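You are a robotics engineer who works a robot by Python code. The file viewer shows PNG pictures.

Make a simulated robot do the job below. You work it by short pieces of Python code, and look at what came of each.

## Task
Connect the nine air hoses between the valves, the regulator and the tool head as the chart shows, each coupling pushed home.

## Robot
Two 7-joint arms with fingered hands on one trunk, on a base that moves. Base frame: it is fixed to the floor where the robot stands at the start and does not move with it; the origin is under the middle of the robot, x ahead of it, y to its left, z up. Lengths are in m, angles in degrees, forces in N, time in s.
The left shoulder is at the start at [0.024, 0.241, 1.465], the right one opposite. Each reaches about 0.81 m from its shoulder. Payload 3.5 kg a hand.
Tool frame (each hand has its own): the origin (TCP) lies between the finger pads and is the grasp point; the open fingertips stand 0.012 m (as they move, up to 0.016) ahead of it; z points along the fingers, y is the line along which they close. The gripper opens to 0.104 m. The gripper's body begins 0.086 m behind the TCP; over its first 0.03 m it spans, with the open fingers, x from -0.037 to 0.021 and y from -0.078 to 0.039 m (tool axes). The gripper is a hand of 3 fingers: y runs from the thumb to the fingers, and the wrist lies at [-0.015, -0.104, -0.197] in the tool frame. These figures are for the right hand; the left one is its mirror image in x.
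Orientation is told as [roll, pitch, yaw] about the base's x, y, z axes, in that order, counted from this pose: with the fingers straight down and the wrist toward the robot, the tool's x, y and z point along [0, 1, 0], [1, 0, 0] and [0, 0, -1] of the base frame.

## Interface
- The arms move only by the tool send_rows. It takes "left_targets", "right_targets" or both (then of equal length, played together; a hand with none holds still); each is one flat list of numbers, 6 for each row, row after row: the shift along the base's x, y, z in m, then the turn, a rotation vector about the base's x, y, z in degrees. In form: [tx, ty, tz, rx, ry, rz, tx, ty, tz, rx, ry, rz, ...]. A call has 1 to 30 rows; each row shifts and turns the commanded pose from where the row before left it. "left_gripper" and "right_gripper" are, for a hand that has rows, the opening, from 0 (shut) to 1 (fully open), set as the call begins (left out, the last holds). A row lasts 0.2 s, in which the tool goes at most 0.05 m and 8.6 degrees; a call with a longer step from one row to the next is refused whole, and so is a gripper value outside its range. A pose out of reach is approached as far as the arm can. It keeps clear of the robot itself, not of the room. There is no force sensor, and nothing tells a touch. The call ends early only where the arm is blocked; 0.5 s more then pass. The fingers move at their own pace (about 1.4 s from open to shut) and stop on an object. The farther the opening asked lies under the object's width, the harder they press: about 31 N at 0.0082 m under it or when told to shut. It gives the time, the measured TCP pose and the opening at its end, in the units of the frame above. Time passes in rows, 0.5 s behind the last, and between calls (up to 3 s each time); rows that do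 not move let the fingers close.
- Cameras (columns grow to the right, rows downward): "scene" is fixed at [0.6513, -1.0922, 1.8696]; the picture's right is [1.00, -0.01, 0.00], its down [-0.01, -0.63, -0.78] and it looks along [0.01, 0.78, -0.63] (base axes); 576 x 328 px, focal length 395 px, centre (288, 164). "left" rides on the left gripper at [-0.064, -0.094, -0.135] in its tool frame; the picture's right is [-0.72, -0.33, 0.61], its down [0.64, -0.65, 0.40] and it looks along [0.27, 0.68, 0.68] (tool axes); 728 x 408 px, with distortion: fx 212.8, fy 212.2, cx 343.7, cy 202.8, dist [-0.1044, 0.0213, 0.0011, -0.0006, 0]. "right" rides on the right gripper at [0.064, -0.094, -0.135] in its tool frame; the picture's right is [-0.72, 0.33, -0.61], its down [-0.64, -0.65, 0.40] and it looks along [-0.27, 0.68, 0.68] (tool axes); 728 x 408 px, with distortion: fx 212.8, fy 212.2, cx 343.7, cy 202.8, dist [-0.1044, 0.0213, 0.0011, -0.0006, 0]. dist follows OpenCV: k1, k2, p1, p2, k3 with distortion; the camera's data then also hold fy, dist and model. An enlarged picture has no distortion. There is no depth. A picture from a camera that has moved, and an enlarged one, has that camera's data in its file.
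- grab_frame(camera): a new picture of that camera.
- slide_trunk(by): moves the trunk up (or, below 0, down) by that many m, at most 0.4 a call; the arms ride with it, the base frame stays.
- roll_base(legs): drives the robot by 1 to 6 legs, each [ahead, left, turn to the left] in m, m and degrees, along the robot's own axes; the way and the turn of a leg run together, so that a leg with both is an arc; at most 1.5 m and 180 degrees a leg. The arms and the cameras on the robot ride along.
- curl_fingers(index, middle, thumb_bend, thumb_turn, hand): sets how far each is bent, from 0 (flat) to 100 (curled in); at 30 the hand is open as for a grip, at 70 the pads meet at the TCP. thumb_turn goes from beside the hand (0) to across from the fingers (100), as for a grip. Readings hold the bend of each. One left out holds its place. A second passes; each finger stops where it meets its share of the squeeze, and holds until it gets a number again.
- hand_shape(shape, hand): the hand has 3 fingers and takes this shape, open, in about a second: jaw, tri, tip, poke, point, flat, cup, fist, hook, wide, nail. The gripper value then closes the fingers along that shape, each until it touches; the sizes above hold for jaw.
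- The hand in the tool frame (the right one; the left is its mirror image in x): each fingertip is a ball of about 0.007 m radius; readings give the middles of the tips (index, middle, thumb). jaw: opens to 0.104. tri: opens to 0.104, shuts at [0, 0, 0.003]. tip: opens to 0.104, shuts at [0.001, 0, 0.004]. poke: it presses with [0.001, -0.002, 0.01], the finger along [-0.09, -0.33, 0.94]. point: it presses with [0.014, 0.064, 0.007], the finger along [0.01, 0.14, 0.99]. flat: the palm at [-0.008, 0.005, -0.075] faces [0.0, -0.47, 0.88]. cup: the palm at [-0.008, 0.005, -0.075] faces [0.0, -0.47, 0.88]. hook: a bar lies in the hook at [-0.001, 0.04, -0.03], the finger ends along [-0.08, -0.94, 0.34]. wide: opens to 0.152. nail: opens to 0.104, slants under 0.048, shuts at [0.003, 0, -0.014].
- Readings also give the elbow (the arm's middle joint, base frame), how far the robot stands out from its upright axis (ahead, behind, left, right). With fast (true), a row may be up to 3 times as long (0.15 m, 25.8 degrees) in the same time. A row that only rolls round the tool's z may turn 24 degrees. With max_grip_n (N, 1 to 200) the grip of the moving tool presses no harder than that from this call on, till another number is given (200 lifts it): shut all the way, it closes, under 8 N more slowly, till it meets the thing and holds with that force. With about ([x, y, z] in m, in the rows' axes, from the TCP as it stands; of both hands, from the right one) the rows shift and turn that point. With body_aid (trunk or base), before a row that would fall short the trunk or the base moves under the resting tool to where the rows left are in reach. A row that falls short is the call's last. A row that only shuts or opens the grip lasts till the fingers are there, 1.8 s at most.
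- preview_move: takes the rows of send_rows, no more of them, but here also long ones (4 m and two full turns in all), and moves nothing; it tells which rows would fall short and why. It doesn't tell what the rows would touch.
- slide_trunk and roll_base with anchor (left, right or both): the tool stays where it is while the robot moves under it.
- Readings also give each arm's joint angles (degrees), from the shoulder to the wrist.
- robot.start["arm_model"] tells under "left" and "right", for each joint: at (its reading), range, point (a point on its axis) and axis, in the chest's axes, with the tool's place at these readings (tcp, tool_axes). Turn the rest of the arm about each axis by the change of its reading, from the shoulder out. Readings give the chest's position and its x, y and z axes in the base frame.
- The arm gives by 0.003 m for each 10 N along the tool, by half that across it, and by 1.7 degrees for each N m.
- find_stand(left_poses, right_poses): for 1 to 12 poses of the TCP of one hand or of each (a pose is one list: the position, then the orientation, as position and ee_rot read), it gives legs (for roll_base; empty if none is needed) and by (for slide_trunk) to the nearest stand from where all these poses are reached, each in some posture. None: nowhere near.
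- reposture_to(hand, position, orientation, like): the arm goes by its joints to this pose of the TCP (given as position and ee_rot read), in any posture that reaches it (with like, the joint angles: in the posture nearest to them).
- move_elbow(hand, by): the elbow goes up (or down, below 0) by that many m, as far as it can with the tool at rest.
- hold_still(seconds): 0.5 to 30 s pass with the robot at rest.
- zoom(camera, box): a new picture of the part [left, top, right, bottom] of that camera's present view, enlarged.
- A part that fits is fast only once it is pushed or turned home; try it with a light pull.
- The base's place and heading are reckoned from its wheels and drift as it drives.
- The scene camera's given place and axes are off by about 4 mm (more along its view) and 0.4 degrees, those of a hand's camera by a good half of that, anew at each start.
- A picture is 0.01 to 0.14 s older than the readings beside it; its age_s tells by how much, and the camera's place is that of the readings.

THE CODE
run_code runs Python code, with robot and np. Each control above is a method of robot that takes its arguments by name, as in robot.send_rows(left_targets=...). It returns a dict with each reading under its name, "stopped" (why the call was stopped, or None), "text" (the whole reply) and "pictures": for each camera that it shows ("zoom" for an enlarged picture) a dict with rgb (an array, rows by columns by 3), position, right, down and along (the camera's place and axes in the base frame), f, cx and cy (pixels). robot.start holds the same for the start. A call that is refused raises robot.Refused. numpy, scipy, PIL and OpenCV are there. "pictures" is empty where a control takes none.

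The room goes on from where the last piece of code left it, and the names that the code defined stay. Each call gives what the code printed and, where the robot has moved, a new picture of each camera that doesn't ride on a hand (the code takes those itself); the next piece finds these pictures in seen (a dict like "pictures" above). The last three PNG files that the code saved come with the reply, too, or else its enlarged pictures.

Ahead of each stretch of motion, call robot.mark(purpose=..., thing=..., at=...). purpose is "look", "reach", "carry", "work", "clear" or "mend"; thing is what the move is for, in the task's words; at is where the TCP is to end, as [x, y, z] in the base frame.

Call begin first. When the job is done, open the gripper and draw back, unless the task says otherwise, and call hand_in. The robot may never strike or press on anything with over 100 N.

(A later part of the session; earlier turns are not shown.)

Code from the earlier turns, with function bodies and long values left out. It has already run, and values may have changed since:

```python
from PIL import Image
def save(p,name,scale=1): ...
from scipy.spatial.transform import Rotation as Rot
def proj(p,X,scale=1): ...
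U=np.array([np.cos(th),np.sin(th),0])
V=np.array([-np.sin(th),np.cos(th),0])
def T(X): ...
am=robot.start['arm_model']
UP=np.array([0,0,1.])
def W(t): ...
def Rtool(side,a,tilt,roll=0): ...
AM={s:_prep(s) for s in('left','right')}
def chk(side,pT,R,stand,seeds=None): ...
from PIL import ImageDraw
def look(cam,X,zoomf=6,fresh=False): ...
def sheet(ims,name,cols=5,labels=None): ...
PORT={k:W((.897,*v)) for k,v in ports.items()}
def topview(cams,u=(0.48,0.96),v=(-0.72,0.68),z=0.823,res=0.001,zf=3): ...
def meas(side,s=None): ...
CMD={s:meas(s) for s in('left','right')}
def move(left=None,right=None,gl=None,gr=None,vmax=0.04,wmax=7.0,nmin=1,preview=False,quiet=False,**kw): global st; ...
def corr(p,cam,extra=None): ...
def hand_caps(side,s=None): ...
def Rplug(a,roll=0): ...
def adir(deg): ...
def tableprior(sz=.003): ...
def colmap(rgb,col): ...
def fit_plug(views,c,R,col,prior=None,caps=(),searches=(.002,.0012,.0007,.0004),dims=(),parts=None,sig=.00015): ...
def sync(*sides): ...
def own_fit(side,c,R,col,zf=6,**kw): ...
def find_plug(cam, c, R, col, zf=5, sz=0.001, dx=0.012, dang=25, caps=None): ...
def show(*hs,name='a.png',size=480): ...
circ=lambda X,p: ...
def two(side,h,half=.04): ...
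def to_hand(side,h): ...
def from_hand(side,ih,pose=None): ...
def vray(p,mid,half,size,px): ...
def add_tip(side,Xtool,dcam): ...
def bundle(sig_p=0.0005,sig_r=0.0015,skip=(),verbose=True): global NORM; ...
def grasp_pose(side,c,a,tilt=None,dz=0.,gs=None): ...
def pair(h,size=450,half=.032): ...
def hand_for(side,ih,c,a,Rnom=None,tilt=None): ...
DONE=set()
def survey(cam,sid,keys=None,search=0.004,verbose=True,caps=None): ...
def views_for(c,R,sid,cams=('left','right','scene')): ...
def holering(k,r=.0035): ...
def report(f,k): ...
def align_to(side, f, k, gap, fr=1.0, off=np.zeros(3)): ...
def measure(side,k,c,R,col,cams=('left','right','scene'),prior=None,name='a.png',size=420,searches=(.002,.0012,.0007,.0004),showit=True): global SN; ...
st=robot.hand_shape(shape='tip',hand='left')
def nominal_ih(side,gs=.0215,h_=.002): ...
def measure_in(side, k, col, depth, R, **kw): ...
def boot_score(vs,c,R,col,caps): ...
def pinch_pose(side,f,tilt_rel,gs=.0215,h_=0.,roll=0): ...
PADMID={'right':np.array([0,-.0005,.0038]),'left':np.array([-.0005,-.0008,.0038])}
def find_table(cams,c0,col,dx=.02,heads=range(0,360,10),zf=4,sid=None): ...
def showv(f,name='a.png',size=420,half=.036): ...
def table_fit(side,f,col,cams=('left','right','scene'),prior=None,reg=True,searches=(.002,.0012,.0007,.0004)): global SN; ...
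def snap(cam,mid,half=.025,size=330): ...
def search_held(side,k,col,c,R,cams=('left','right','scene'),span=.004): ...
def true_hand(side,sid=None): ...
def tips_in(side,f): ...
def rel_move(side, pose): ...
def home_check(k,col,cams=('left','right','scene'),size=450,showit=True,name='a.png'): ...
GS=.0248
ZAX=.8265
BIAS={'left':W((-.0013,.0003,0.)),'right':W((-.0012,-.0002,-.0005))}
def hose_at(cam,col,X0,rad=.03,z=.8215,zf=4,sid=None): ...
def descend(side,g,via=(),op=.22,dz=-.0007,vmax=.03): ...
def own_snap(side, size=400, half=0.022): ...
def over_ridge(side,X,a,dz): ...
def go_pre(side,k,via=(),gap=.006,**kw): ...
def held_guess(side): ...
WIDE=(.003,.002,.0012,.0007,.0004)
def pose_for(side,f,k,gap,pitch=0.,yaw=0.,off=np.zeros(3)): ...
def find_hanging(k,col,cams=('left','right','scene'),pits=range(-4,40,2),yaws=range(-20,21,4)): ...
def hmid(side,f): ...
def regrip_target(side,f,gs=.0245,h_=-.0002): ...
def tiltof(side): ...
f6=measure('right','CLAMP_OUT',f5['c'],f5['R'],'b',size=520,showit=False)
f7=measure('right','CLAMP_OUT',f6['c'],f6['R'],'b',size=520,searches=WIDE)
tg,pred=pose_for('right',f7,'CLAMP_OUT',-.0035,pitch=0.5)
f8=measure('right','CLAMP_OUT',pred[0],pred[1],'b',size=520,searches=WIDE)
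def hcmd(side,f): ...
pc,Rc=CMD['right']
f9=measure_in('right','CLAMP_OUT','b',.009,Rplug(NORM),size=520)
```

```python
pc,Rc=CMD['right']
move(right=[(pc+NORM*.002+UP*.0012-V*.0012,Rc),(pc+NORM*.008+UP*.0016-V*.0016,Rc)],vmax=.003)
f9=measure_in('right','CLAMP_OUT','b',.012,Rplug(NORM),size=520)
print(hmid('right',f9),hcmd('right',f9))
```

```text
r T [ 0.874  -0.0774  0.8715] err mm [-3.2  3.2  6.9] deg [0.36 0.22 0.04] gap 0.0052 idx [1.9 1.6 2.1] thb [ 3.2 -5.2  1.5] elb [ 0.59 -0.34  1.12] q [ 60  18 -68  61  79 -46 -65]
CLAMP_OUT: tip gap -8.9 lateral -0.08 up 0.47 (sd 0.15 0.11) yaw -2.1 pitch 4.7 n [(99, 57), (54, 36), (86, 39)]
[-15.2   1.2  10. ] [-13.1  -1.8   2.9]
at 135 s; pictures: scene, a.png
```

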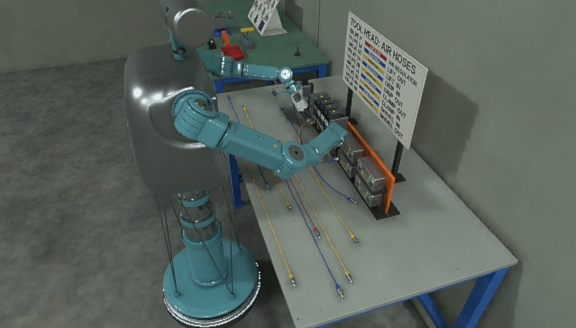

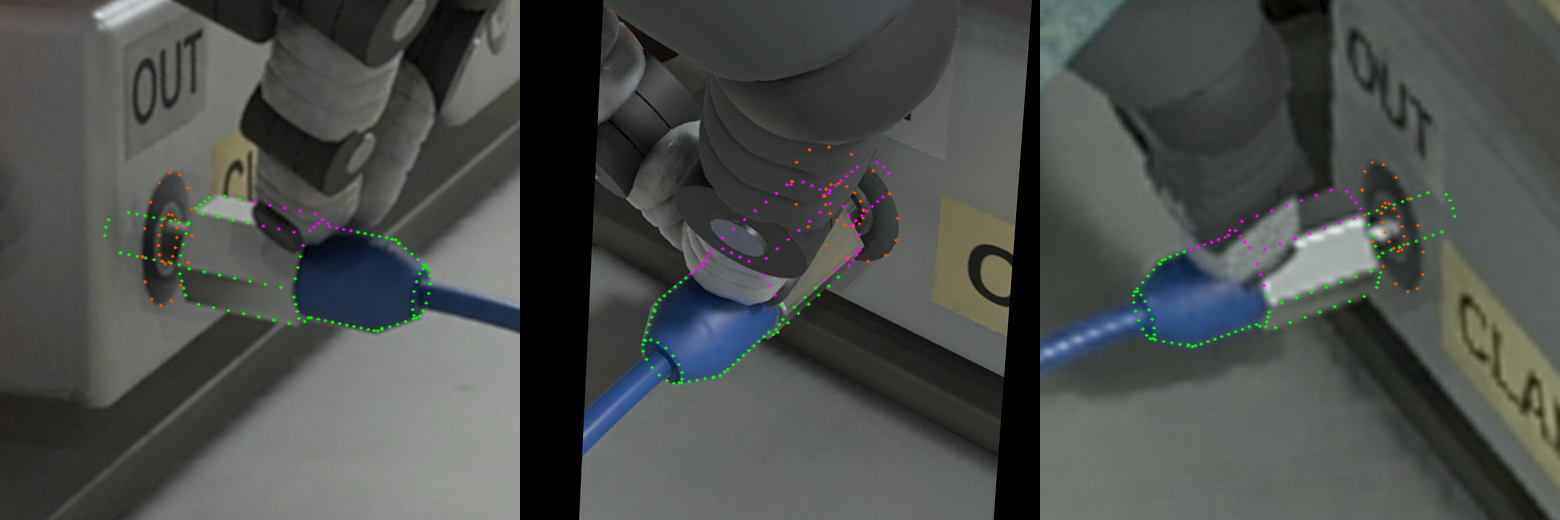

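```python
pc,Rc=CMD['right']
robot.mark(purpose='mend',thing='blue hose coupling at CLAMP OUT',at=[float(x) for x in pc-NORM*.006+UP*.01])
move(right=[(pc-NORM*.002+UP*.006+V*.002,Rc),(pc-NORM*.004+UP*.0105+V*.002,Rc)],vmax=.002)
f9=measure_in('right','CLAMP_OUT','b',.008,f9['R'],size=520)
print(hmid('right',f9),hcmd('right',f9))
```

```text
r T [ 0.872  -0.0794  0.8757] err mm [-1.2 -0.8  0.6] deg [ 0.05  0.14 -0.06] gap 0.0002 idx [2.5 3.4 3.7] thb [-0.5 -4.9  3.6] elb [ 0.59 -0.34  1.11] q [ 60  19 -68  64  77 -46 -62]
CLAMP_OUT: tip gap -8.7 lateral -0.06 up 0.13 (sd 0.14 0.10) yaw -1.0 pitch 2.1 n [(102, 57), (61, 41), (92, 44)]
[-16.8  -0.2  13.1] [-16.6   0.6  12.6]
at 137 s; pictures: scene, a.png
```

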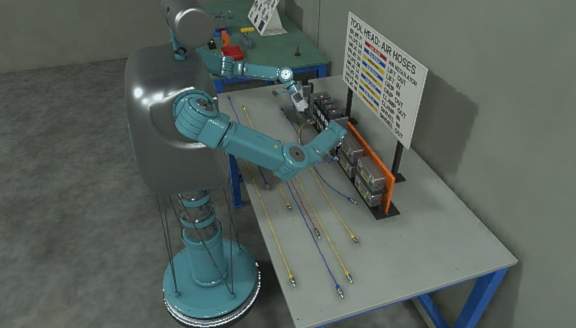

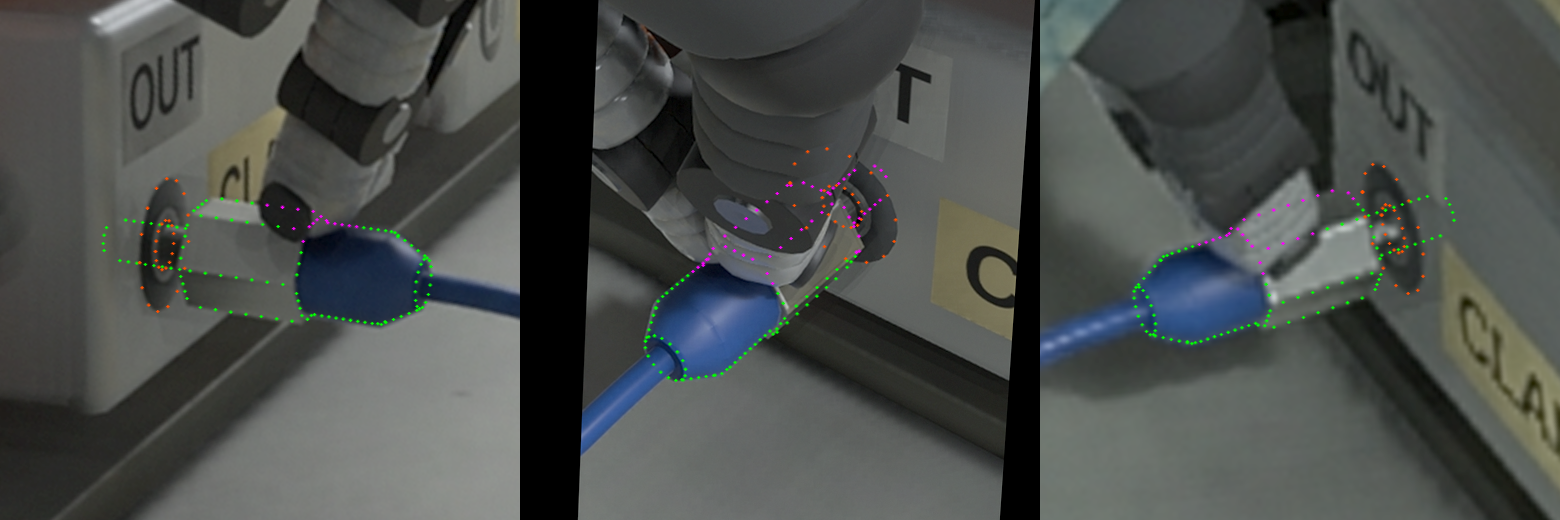

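```python
def seat_pose(side,f,gs=.023,h_=-.0015,tilt=24,a=None):
    Rp=Rplug(f['R'][:,0]); R=Rtool(side,NORM if a is None else a,tilt); X=f['c']+Rp@np.array([-gs,0,h_])
    return X-R@PADMID[side]-BIAS[side],R
tg=seat_pose('right',f9,tilt=22)
pc,Rc=CMD['right']
move(right=[(tg[0]+UP*.014,tg[1])],gr=.2,max_grip_n=200,nmin=3,quiet=True)
move(right=[tg],vmax=.007)
f10=measure('right','CLAMP_OUT',f9['c'],f9['R'],'b',size=520)
print(hmid('right',f10),hcmd('right',f10))
```

```text
r T [ 0.8656 -0.0816  0.8611] err mm [-1.6 -2.4  0.4] deg [-0.2   0.1  -0.04] gap 0.0197 idx [ 0.1 16.9  3.5] thb [  0.4 -18.1   2.8] elb [ 0.58 -0.35  1.11] q [ 58  20 -69  65  77 -44 -66]
CLAMP_OUT: tip gap -8.7 lateral -0.07 up 0.22 (sd 0.22 0.12) yaw -1.1 pitch 2.1 n [(68, 30), (67, 45), (34, 9)]
[-23.4  -1.6  -1. ] [-23.1  -0.1  -1.5]
at 139 s; pictures: scene, a.png
```

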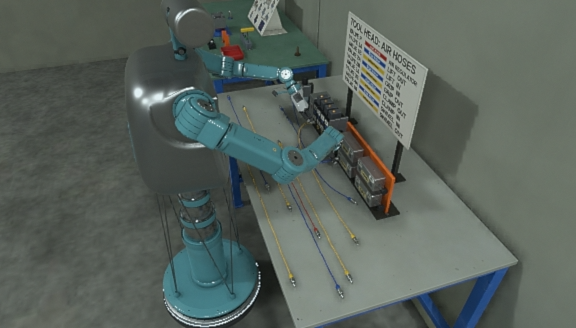

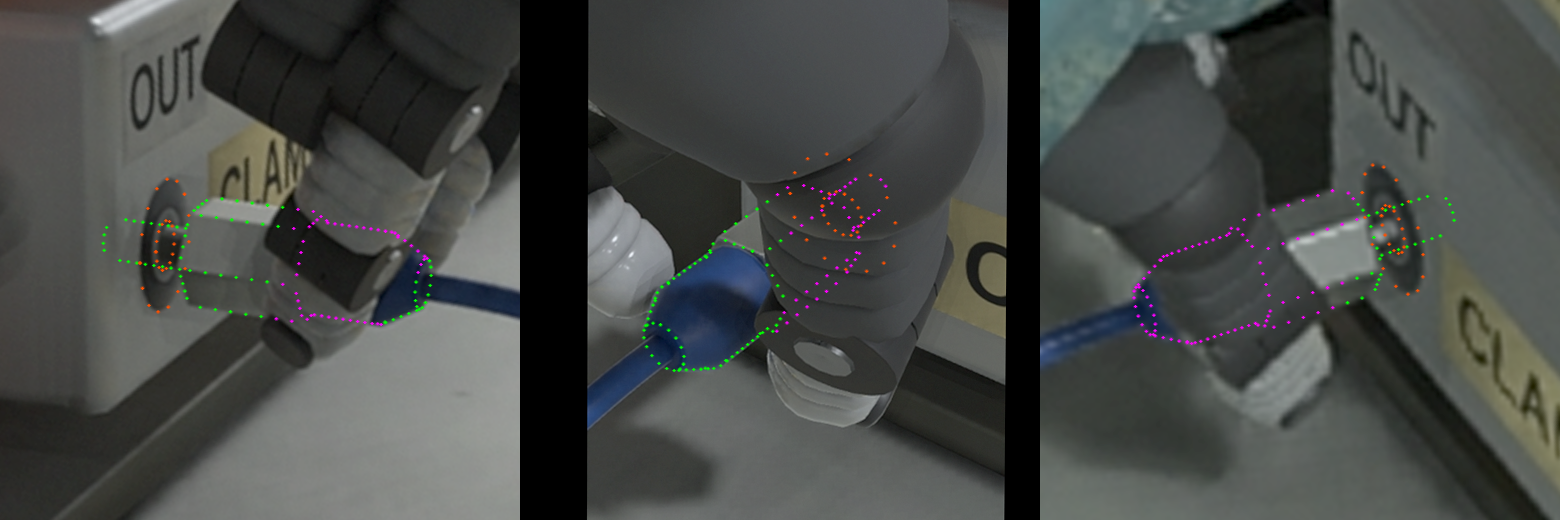

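```python
pc,Rc=CMD['right']; P0=pc.copy()
robot.mark(purpose='work',thing='blue hose coupling into CLAMP OUT',at=[float(x) for x in pc+NORM*.005])
move(right=[(pc,Rc)],gr=0,max_grip_n=22,nmin=2)
f11=measure('right','CLAMP_OUT',f10['c'],f10['R'],'b',size=400,showit=False); print(hmid('right',f11),hcmd('right',f11))
move(right=[(pc+NORM*.009,Rc)],vmax=.003)
f12=measure_in('right','CLAMP_OUT','b',.012,Rplug(NORM),size=400,showit=False)
print(hmid('right',f12),hcmd('right',f12)); sheet(f11['ims']+f12['ims'],'a.png',3)
```

```text
r T [ 0.8666 -0.0817  0.8616] err mm [-0.5 -2.5  0.9] deg [-0.2  -0.2  -0.14] gap 0.0101 idx [ 1.8 12.3  2.6] thb [ -0.9 -10.4   2.2] elb [ 0.59 -0.35  1.11] q [ 58  20 -69  65  77 -44 -66]
CLAMP_OUT: tip gap -8.6 lateral 0.10 up 0.22 (sd 0.25 0.12) yaw -0.7 pitch 1.6 n [(66, 37), (45, 28), (32, 10)]
[-22.4  -2.3  -0.8] [-22.9   0.   -1.9]
r T [ 0.8706 -0.0796  0.8608] err mm [-5.5 -0.4  0.1] deg [-0.2   0.6   0.06] gap 0.0104 idx [ 2.9 11.1  3. ] thb [  3.  -10.3   3.3] elb [ 0.59 -0.34  1.11] q [ 58  18 -68  62  78 -44 -68]
CLAMP_OUT: tip gap -8.8 lateral -0.46 up 0.22 (sd 0.24 0.12) yaw -3.3 pitch 2.7 n [(70, 38), (44, 31), (35, 9)]
[-18.8  -0.3  -0. ] [-14.2  -0.6  -1.6]
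at 141 s; pictures: scene, a.png
```

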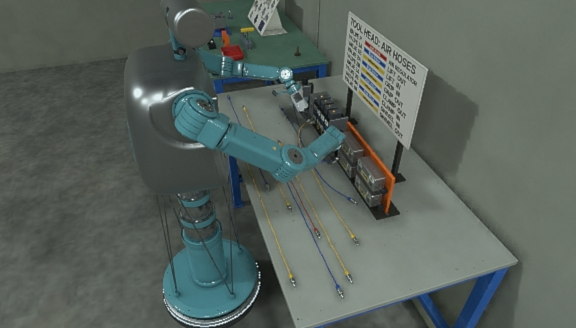

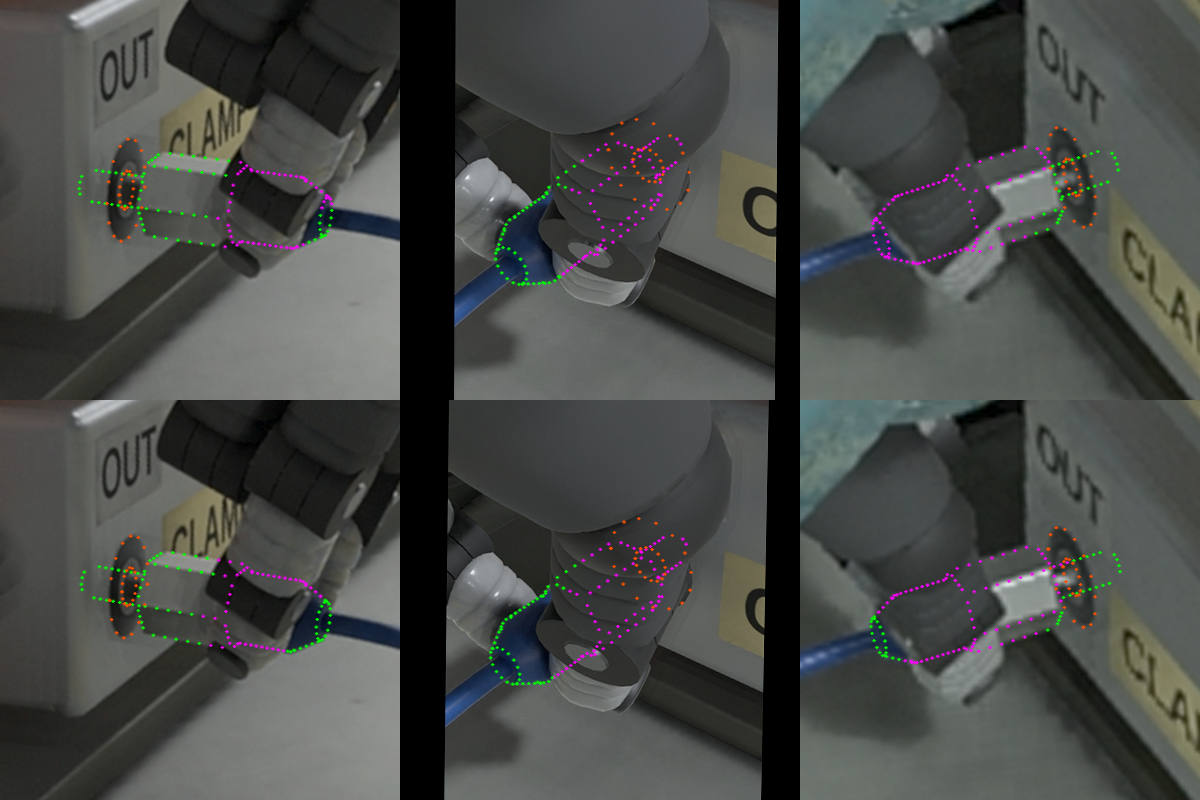

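```python
pc,Rc=CMD['right']
move(right=[(pc+NORM*.001-V*.002+UP*.0003,Rc),(pc+NORM*.004-V*.0024+UP*.0003,Rc)],vmax=.002)
f12=measure_in('right','CLAMP_OUT','b',.012,Rplug(NORM),size=520)
print(hmid('right',f12),hcmd('right',f12))
```

```text
r T [ 0.8714 -0.0792  0.8612] err mm [-8.7  2.4  0.2] deg [-0.1   0.6   0.36] gap 0.0105 idx [ 2.1 11.7  3.2] thb [  4.9 -10.6   1.9] elb [ 0.59 -0.34  1.11] q [ 58  18 -68  61  79 -45 -70]
CLAMP_OUT: tip gap -9.1 lateral -0.47 up 0.20 (sd 0.29 0.13) yaw -3.7 pitch 2.1 n [(70, 46), (40, 20), (33, 4)]
[-18.6  -1.3  -0.7] [-10.3  -3.   -1.7]
at 142 s; pictures: scene, a.png
```

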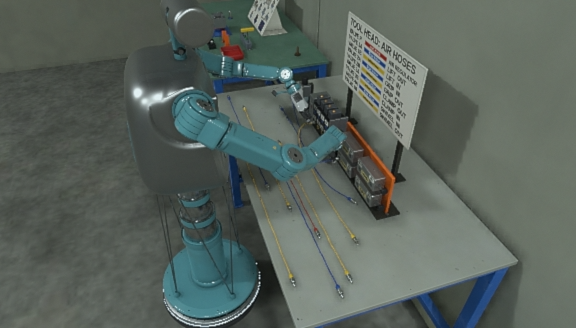

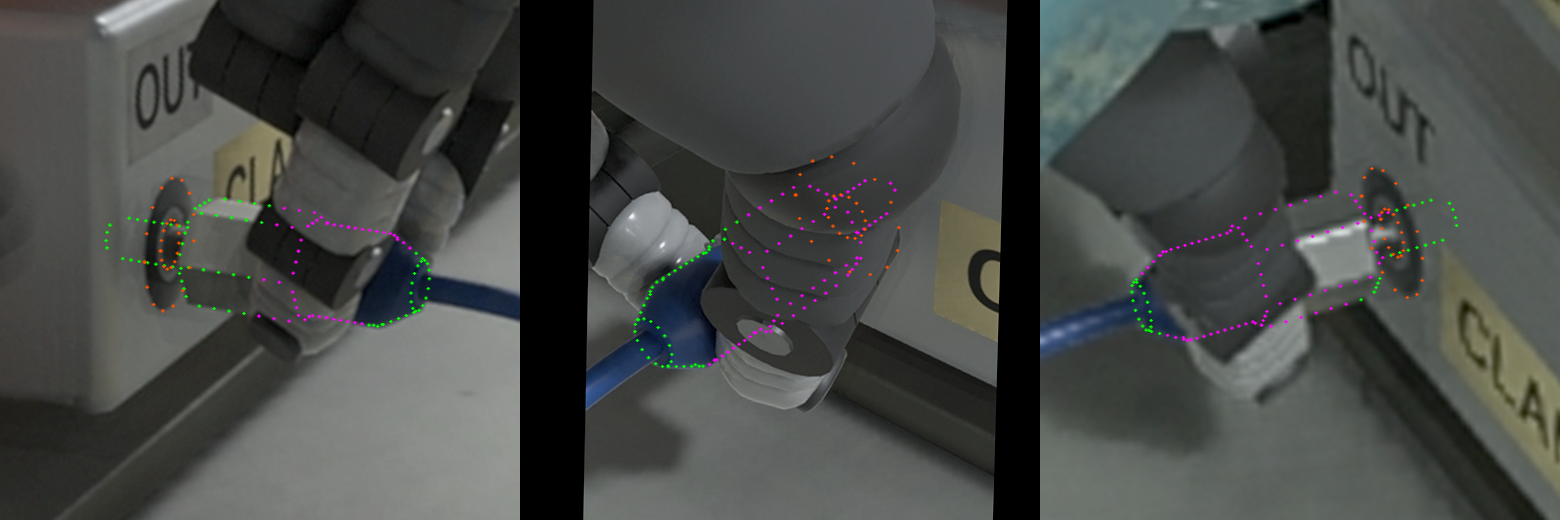

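```python
def turn_about(side,X,rv):
    pc,Rc=CMD[side]; dR=Rot.from_rotvec(np.radians(rv)).as_matrix(); return X+dR@(pc-X),dR@Rc
pc,Rc=CMD['right']
p2,R2=turn_about('right',pc+Rc@PADMID['right'],UP*7)
move(right=[(p2-V*.0008,R2)],vmax=.002,wmax=2.5)
f12=measure_in('right','CLAMP_OUT','b',.012,Rplug(NORM),size=520)
print(hmid('right',f12),hcmd('right',f12))
```

```text
r T [ 0.8727 -0.0808  0.8605] err mm [-7.3  1.8 -0.5] deg [0.15 0.42 0.36] gap 0.0103 idx [ 0.8 11.3  2.9] thb [ 3.7 -9.7  2.1] elb [ 0.59 -0.33  1.11] q [ 59  16 -65  56  86 -49 -84]
CLAMP_OUT: tip gap -10.1 lateral -0.17 up 0.18 (sd 0.34 0.15) yaw -1.7 pitch 1.7 n [(70, 40), (42, 25), (30, 13)]
[-17.   -1.1  -2.8] [-11.3  -3.3  -1.8]
at 143 s; pictures: scene, a.png
```

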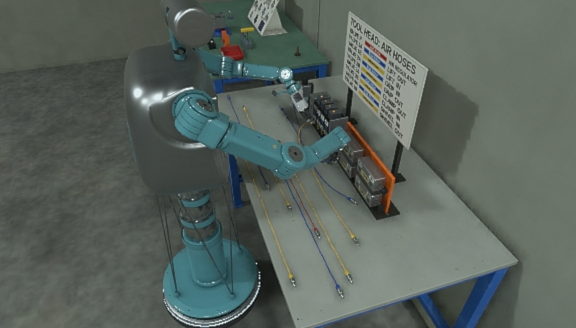

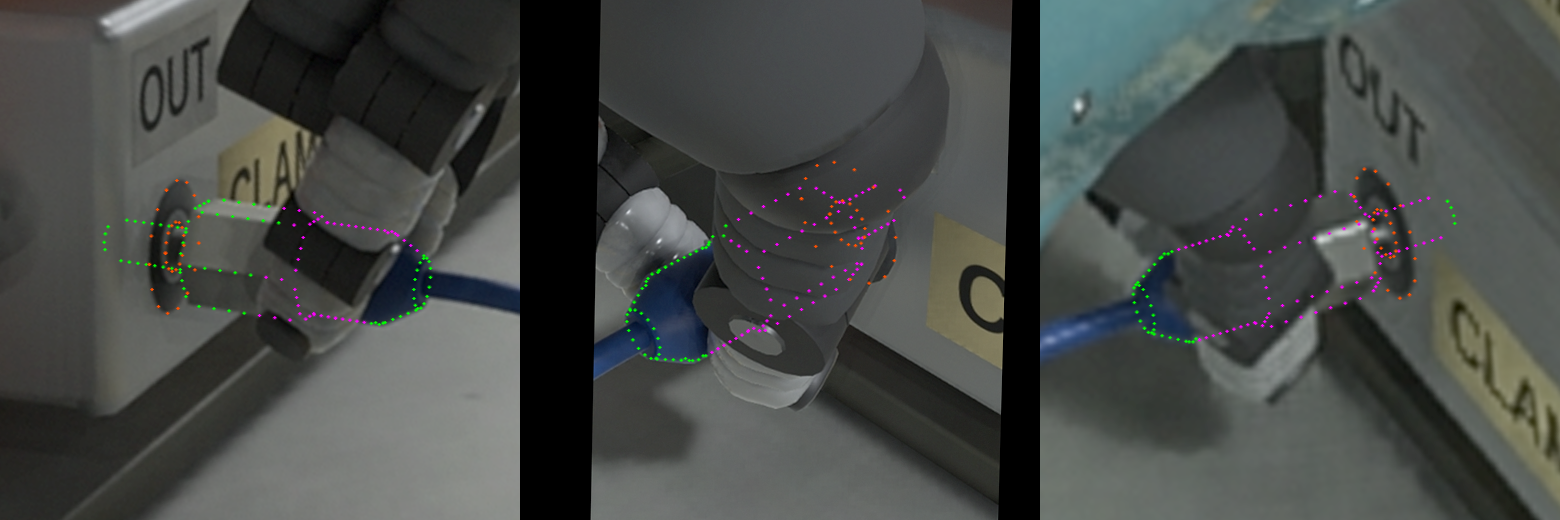

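```python
pc,Rc=CMD['right']
move(right=[(pc+NORM*.002-V*.0008+UP*.0005,Rc)],vmax=.002)
f12=measure_in('right','CLAMP_OUT','b',.012,Rplug(NORM),size=520)
print(hmid('right',f12),hcmd('right',f12))
```

```text
r T [ 0.8756 -0.0818  0.8612] err mm [-6.5  1.7 -0.3] deg [0.15 0.42 0.16] gap 0.0096 idx [ 1.  11.4  3. ] thb [ 3.8 -9.2  3. ] elb [ 0.59 -0.33  1.11] q [ 59  16 -65  54  86 -49 -84]
CLAMP_OUT: tip gap -13.9 lateral -0.17 up 0.33 (sd 0.37 0.15) yaw 0.5 pitch 1.1 n [(70, 41), (39, 23), (27, 7)]
[-18.   -1.9  -1.7] [-13.2  -3.1  -1.7]
at 144 s; pictures: scene, a.png
```

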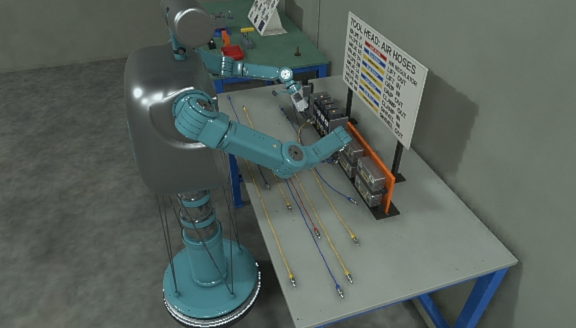

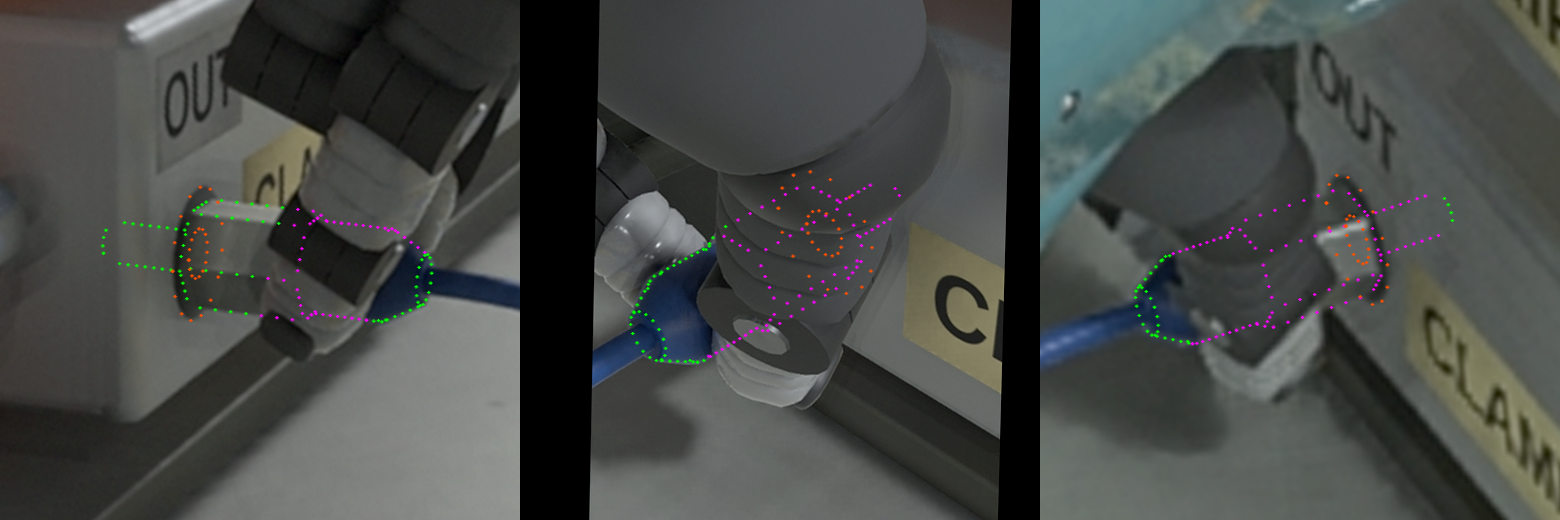

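```python
pc,Rc=CMD['right']
move(right=[(pc-NORM*.0095+V*.0032+UP*.0012,Rc)],vmax=.004,max_grip_n=14,gr=0)
f13=measure_in('right','CLAMP_OUT','b',.013,Rplug(NORM),size=520)
print(hmid('right',f13),hcmd('right',f13))
```

```text
r T [ 0.8733 -0.082   0.8616] err mm [ 0.7 -1.8 -1.1] deg [-0.09 -0.11 -0.24] gap 0.0101 idx [ 3.1 11.2  4.3] thb [ -0.2 -11.2   2.6] elb [ 0.59 -0.34  1.11] q [ 58  17 -66  58  85 -48 -81]
CLAMP_OUT: tip gap -13.7 lateral 0.20 up 0.16 (sd 0.35 0.18) yaw 1.5 pitch -1.1 n [(67, 36), (45, 26), (29, 12)]
[-20.1  -1.7  -3. ] [-22.5   0.5  -1.6]
at 145 s; pictures: scene, a.png
```

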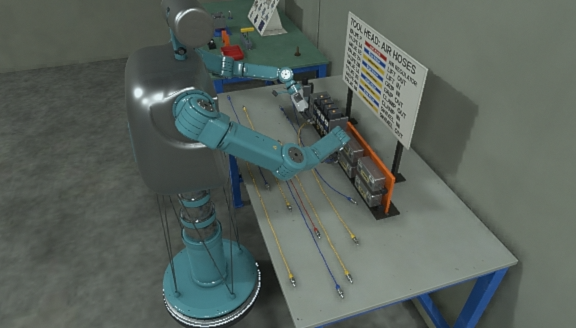

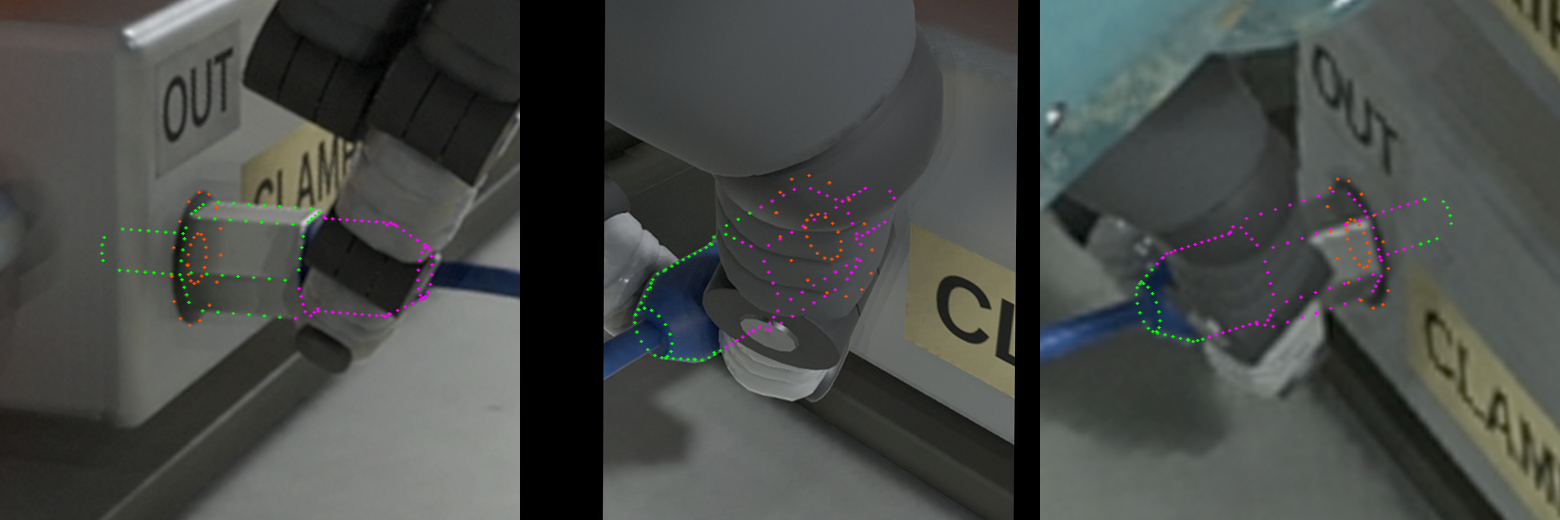

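```python
DONE.add('CLAMP_OUT')
pc,Rc=CMD['right']
robot.mark(purpose='clear',thing='blue hose coupling at CLAMP OUT',at=[float(x) for x in pc+UP*.025-NORM*.01])
move(right=[(pc,Rc)],gr=.22,max_grip_n=200,nmin=1,quiet=True)
move(right=[(pc+UP*.025-NORM*.01,Rtool('right',NORM,25))],vmax=.012)
ims=topview(['left','right','scene'])
sheet(ims,'a.png',1)
home_check('CLAMP_OUT','b',name='b.png',size=350);
```

```text
r T [ 0.8629 -0.0792  0.8879] err mm [0.3 0.9 0.2] deg [ 0.1  -0.   -0.24] gap 0.0233 idx [ 0.4 17.7  3.9] thb [  0.6 -20.1   4. ] elb [ 0.58 -0.37  1.12] q [ 59  24 -70  74  72 -42 -58]
at 148 s; pictures: scene, a.png, b.png
```

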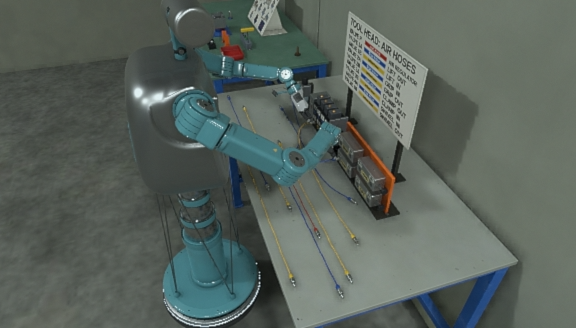

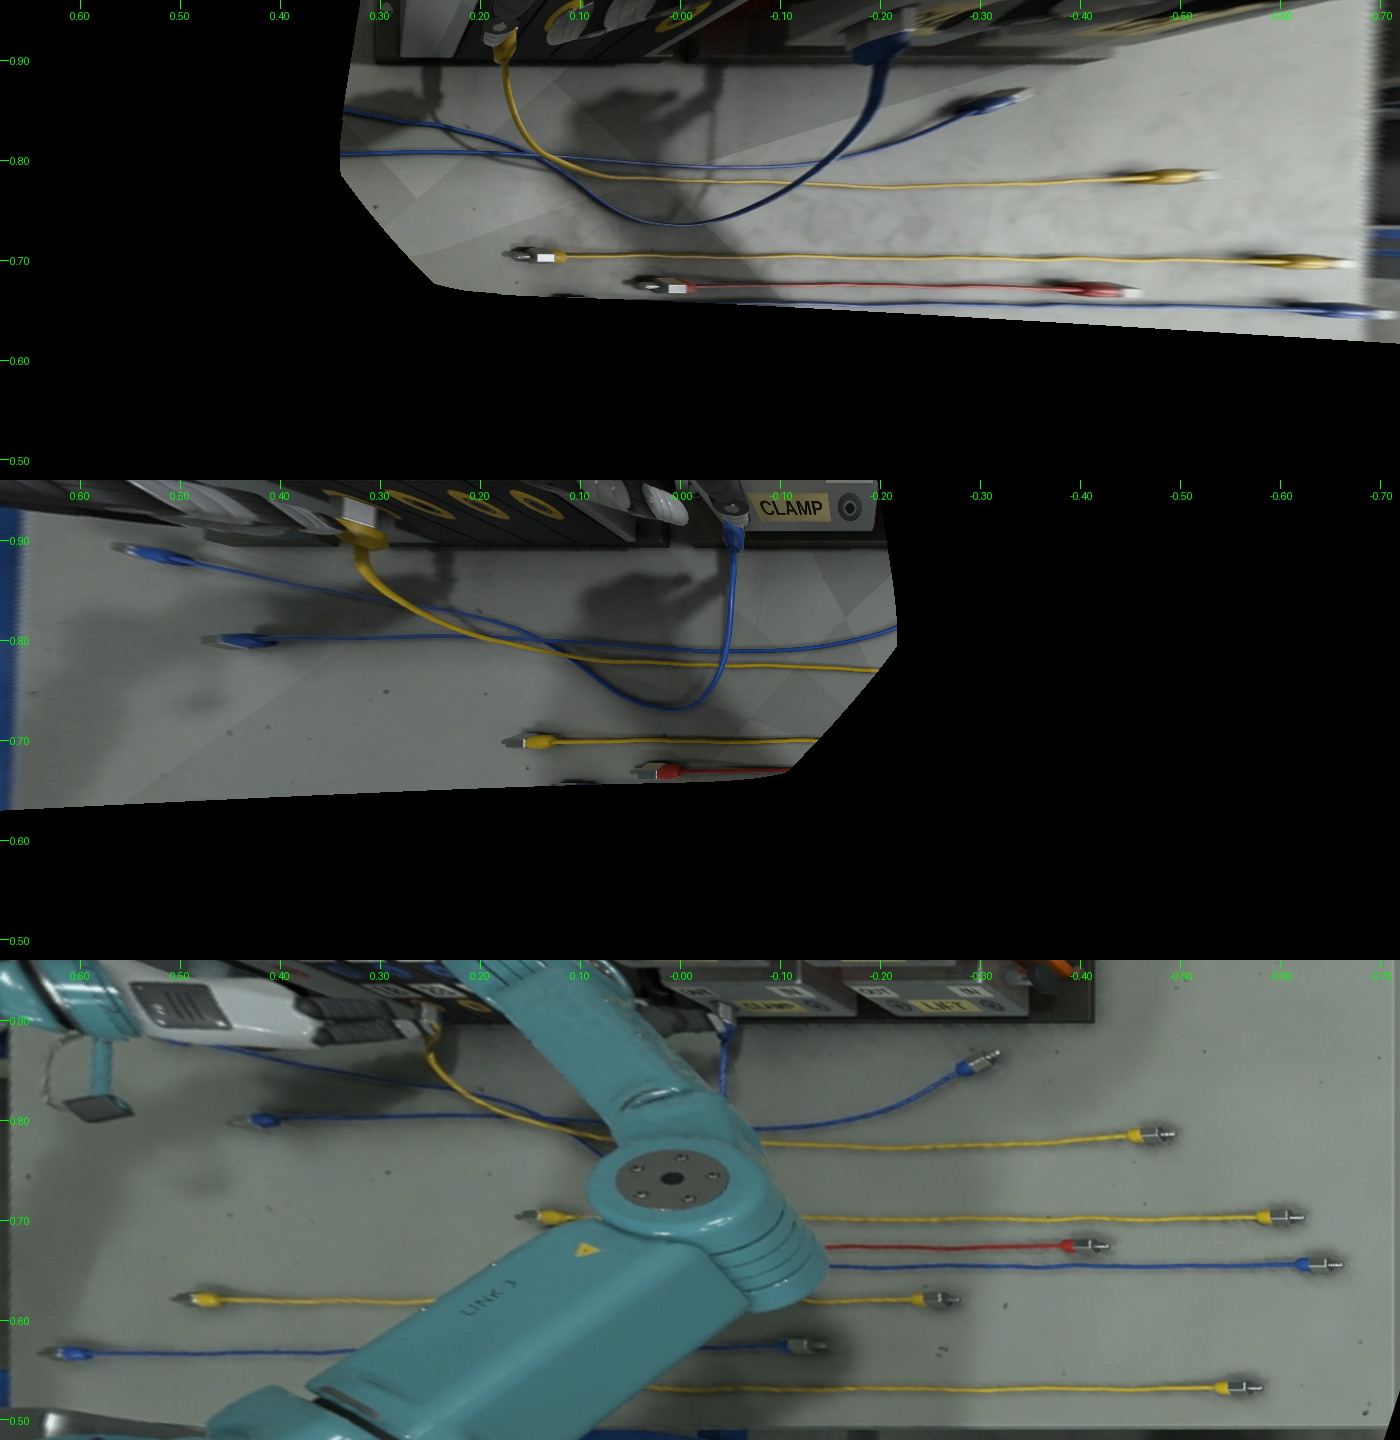

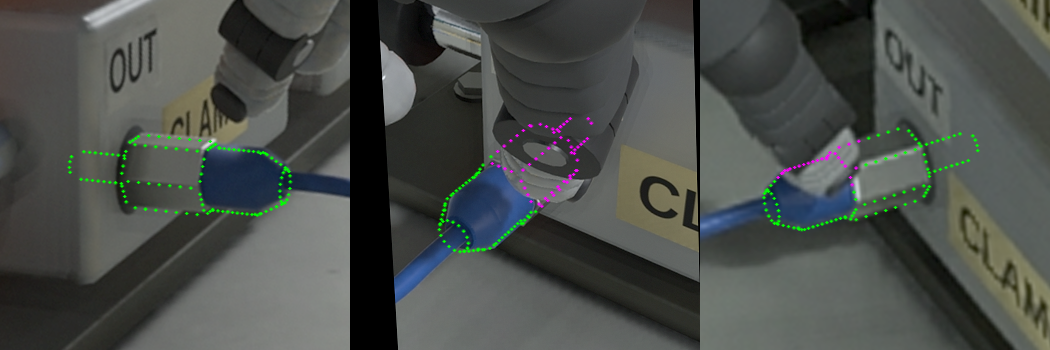

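```python
print(T(np.array(st['chest_position'])) if 'chest_position' in st else [k for k in st.keys()])
print({k:st[k] for k in st if 'chest' in k or 'base' in k or 'stand' in k})
print(AM['left'][5]); print(AM['right'][5])
```

```text
['stopped', 'text', 'time_s', 'left_position', 'left_ee_rot', 'left_finger_gap', 'left_shape', 'left_bend', 'left_fingertips', 'left_joint angles', 'left_elbow', 'right_position', 'right_ee_rot', 'right_finger_gap', 'right_shape', 'right_bend', 'right_fingertips', 'right_joint angles', 'right_elbow', "right joints allow a turn about the tool's z of", 'trunk travel left (down, up)', 'robot x, y, heading', 'stands out', 'chest position', 'chest axes', 'pictures']
{'stands out': [0.582, 0.24, 0.492, 0.412], 'chest position': [0.3181, 0.066, 1.2756], 'chest axes': [[0.9512, 0.2985, -0.0784], [-0.2995, 0.9541, -0.0001], [0.0748, 0.0235, 0.9969]]}
[[ -66.  170.]
 [ -23.  147.]
 [-147.  147.]
 [   2.  144.]
 [-164.  164.]
 [-115.  115.]
 [-172.  172.]]
[[ -66.  170.]
 [ -23.  147.]
 [-147.  147.]
 [   2.  144.]
 [-164.  164.]
 [-115.  115.]
 [-172.  172.]]
at 148 s; pictures: none, as the robot has not moved
```

```python
ch=T(np.array(st['chest position'])); print(ch, st['robot x, y, heading'])
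def rq(side,pT,hdg,stand,tilt=28):
    q,e,el=chk(side,np.array(pT),Rtool(side,adir(hdg),tilt),np.array(stand),seeds=[st[side+'_joint angles'],am[side]['at']])
    return q,e,el
tests=[('right',(0.875,.257,.916),7,'P r'),('right',(0.875,.257,.916),-20,'P r-20'),('left',(0.875,.411,.916),-7,'AIR l'),('left',(0.875,.257,.916),-7,'P l'),('right',(0.875,-.34,.86),7,'LI'),('right',(0.875,-.34,.94),7,'SI'),('left',(0.875,.071,.86),-7,'4B'),('left',(0.875,.071,.916),-7,'4A'),
('right',(0.785,-.44,.833),-90,'Y4R'),('right',(0.85,-.27,.833),-72,'B3R'),('right',(0.673,-.39,.833),-90,'RedR'),('right',(0.6,-.45,.833),-90,'Y1R'),('right',(0.576,-.11,.833),-90,'B1R'),('right',(0.62,-.24,.833),-90,'Y2R'),
('left',(0.885,.52,.833),78,'B4L'),('left',(0.80,.42,.833),90,'B3L'),('left',(0.677,.0,.833),90,'RedL'),('left',(0.706,.127,.833),90,'Y3L'),('left',(0.535,.17,.833),90,'Y1L'),('left',(0.626,.475,.833),90,'Y2L'),('left',(0.573,.585,.833),90,'B1L'),('left',(0.658,.09,.833),90,'B2L')]
for s_,p_,h_,n_ in tests:
    o=[]
    for dv in(0,.06,.12,.18,.24):
        q,e,el=rq(s_,p_,h_,ch+np.array([0,dv,0])); o.append('%4.0f/%3d'%(e*1000,q[3]))
    print('%-7s'%n_,' '.join(o))
```

```text
[ 0.3234 -0.031   1.2756] [0.2908, 0.0563, 17.4]
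P r      178/ 21   59/ 24    0/ 23    0/ 49    0/ 61
P r-20   221/ 22 1395/  4    0/ 36    0/ 58    0/ 70
AIR l      7/ 17    0/ 43    0/ 57    0/ 66    0/ 71
P l        0/ 63    0/ 69    0/ 73    0/ 73    0/ 71
LI         0/ 48    0/ 30   20/ 23   50/  5   85/  4
SI         0/ 63    0/ 51    0/ 29   25/  6   61/  4
4B         0/ 64    0/ 61    0/ 55    0/ 43   16/ 11
4A         0/ 73    0/ 70    0/ 65    0/ 56    0/ 40
Y4R        0/ 94    0/ 89    0/ 82    0/ 71    0/ 56
B3R        0/ 85    0/ 85    0/ 84    0/ 79    0/ 72
RedR       0/118    0/115    0/110    0/102    0/ 92
Y1R        0/125    0/119    0/111    0/101    0/ 88
B1R        0/110    0/119    0/125    0/130    0/131
Y2R        0/122    0/125    0/126    0/124    0/120
B4L        0/ 44    0/ 58    0/ 67    0/ 72    0/ 74
B3L        0/ 87    0/ 92    0/ 93    0/ 92    0/ 89
RedL       0/ 89    0/ 76   29/ 57  177/ 39  318/ 27
Y3L        0/104    0/ 96    0/ 86    0/ 72   25/ 53
Y1L        0/129    0/122    0/114    0/103    0/ 89
Y2L        0/113    0/119    0/124    0/125    0/124
B1L        0/100    0/111    0/120    0/126    0/130
B2L        0/107    0/ 98    0/ 86    0/ 70   91/ 51
at 148 s; pictures: none, as the robot has not moved
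```

```python
g=find_table(('left','scene'),W((0.853,-0.28,ZAX)),'b',dx=.016,heads=range(-100,-40,6),zf=6)
showv(g,'a.png',size=450)
pg,Rg=grasp_pose('right',g['c'],g['R'][:,0]); print(T(pg),T(g['c']-g['R'][:,0]*GS))
def caps_at(side,p,R):
    p0,R0=meas(side); return [(p+R@R0.T@(a-p0),p+R@R0.T@(b-p0),r) for a,b,r in hand_caps(side)]
print([round((max(T(a)[0],T(b)[0])+r)*1000) for a,b,r in caps_at('right',pg,Rg)], T(PORT['LIFT_OUT']),T(PORT['LIFT_IN']))
p=look('left',meas('right')[0]+UP*.03,2.5); q=corr(p,'left'); I=Image.fromarray(p['rgb']).resize((1456,816)); D=ImageDraw.Draw(I)
for a,b,r in hand_caps('right'):
    for X in(a,b):
        uv=proj(q,X)*2; rr=np.linalg.norm(proj(q,X+q['right']*r)*2-uv); D.ellipse([uv[0]-rr,uv[1]-rr,uv[0]+rr,uv[1]+rr],outline=(0,255,0))
I.save('b.png')
p=look('right',meas('left')[0]+UP*.03,2.5); save(p,'c.png',2)
```

```text
coarse 19.7 c [ 0.86   -0.3085  0.8273] head -67.6 pitch 0.0 roll -4.6 n [(101, 45), (130, 44)] sd [0.08 0.09 0.09]
[ 0.8503 -0.2838  0.8324] [ 0.8506 -0.2856  0.8273]
[841, 828, 817, 880, 882, 883, 868, 891, 893, 877] [ 0.8949 -0.2506  0.8596] [ 0.8945 -0.3405  0.8597]
at 148 s; pictures: a.png, b.png, c.png
```

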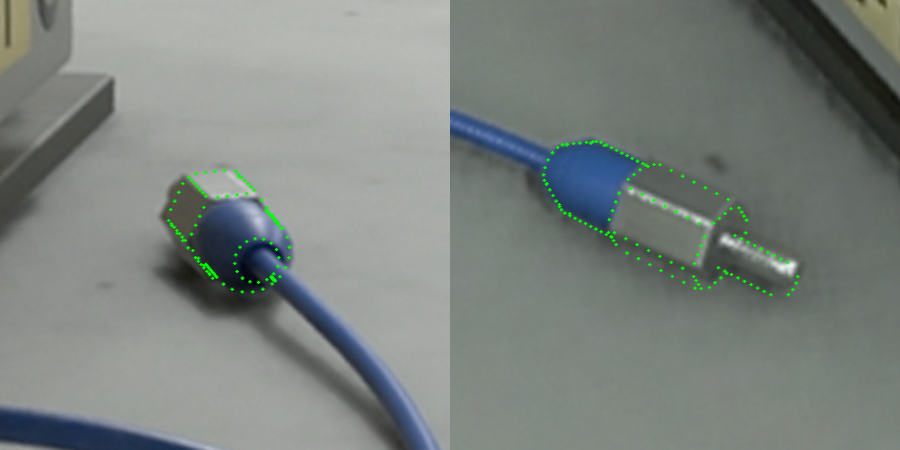

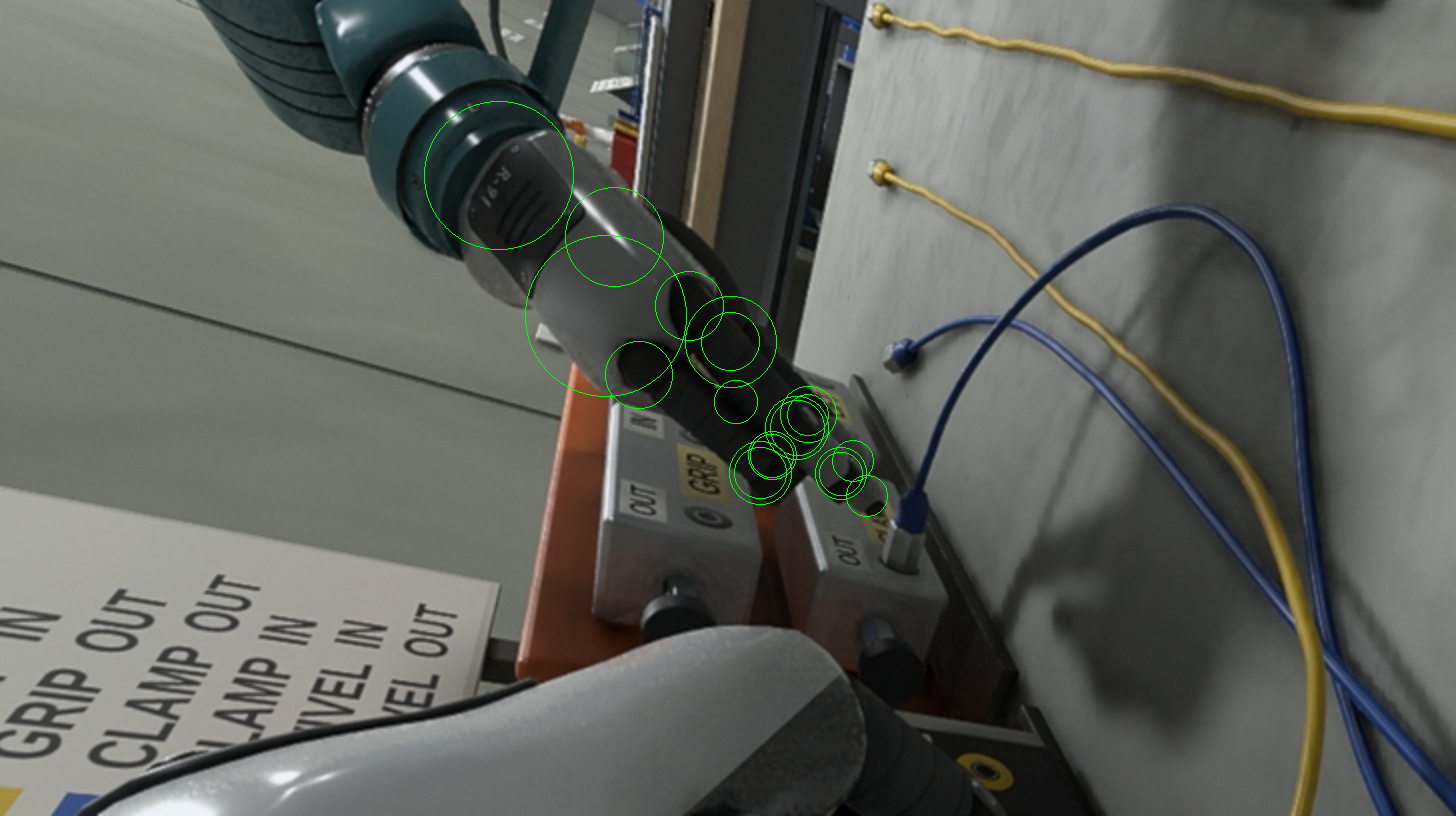

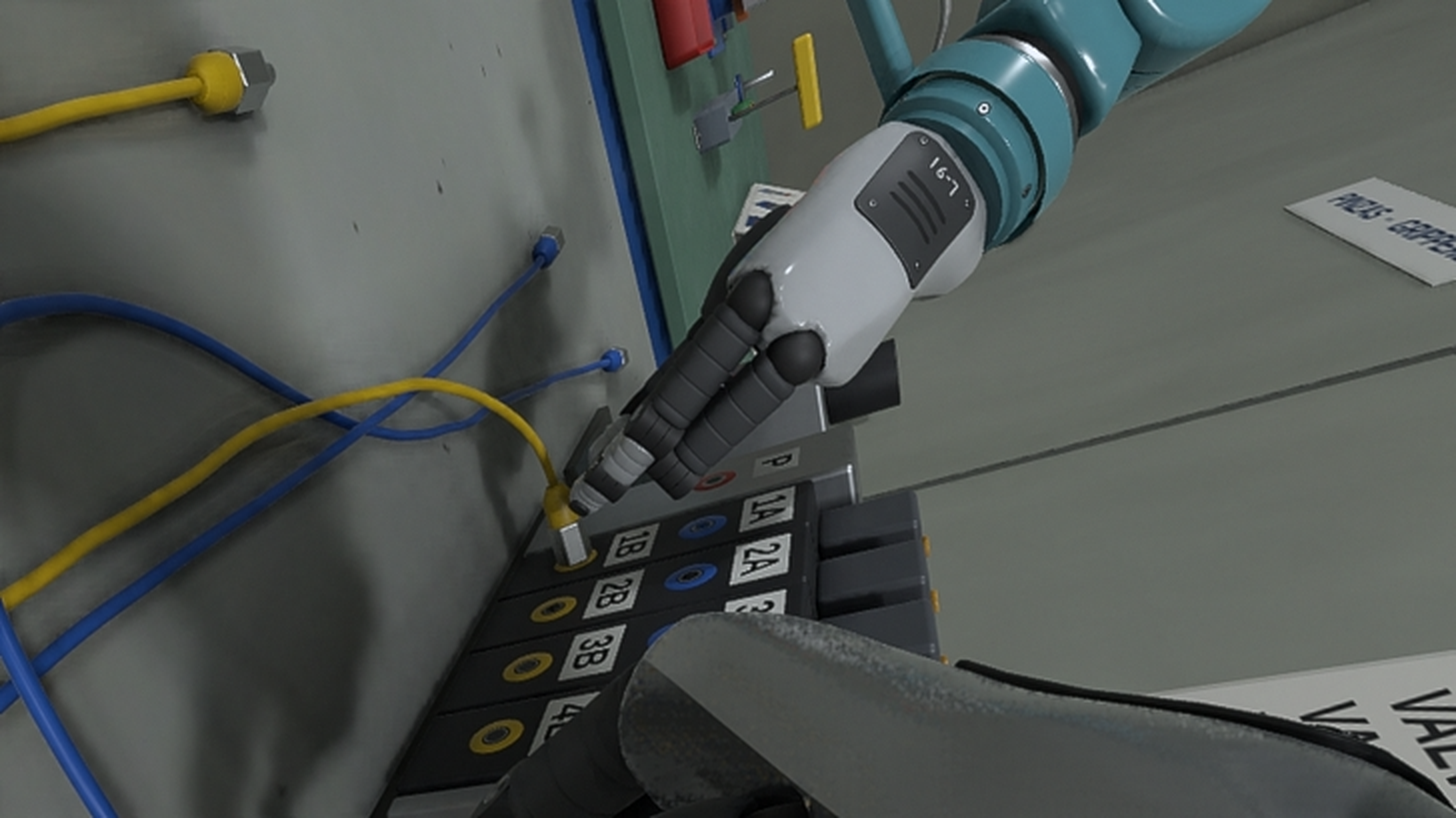

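```python
robot.mark(purpose='reach',thing='blue hose coupling for LIFT OUT',at=[float(x) for x in pg])
hov=(pg-BIAS['right']+UP*.02-U*.004,Rg)
move(right=[(W((0.838,-0.17,0.892)),Rtool('right',adir(-32),28)),(hov[0]+UP*.02-U*.004,Rg),hov],gr=.2,vmax=.035)
g=table_fit('right',g,'b',prior=tableprior(.0006),searches=WIDE); showv(g,'a.png',size=420)
p=look('left',meas('right')[0]+UP*.03,5); save(p,'b.png',2)
```

```text
r T [ 0.8479 -0.2832  0.8534] err mm [0.3 0.4 0.5] deg [ 0.02 -0.32 -0.26] gap 0.0189 idx [-0.3 16.8  4.8] thb [  0.1 -19.    2.5] elb [ 0.5  -0.42  1.07] q [ 38  34 -54  91   7 -63  22]
c [ 0.8614 -0.308   0.828 ] head -63.1 pitch 0.3 roll -0.4 n [(98, 41), (69, 44), (124, 59)] sd [0.07 0.08 0.09] [array([-24.9,  16.5,  20.6]), array([-29.3, -19.1,  22.3])]
at 150 s; pictures: scene, a.png, b.png
```

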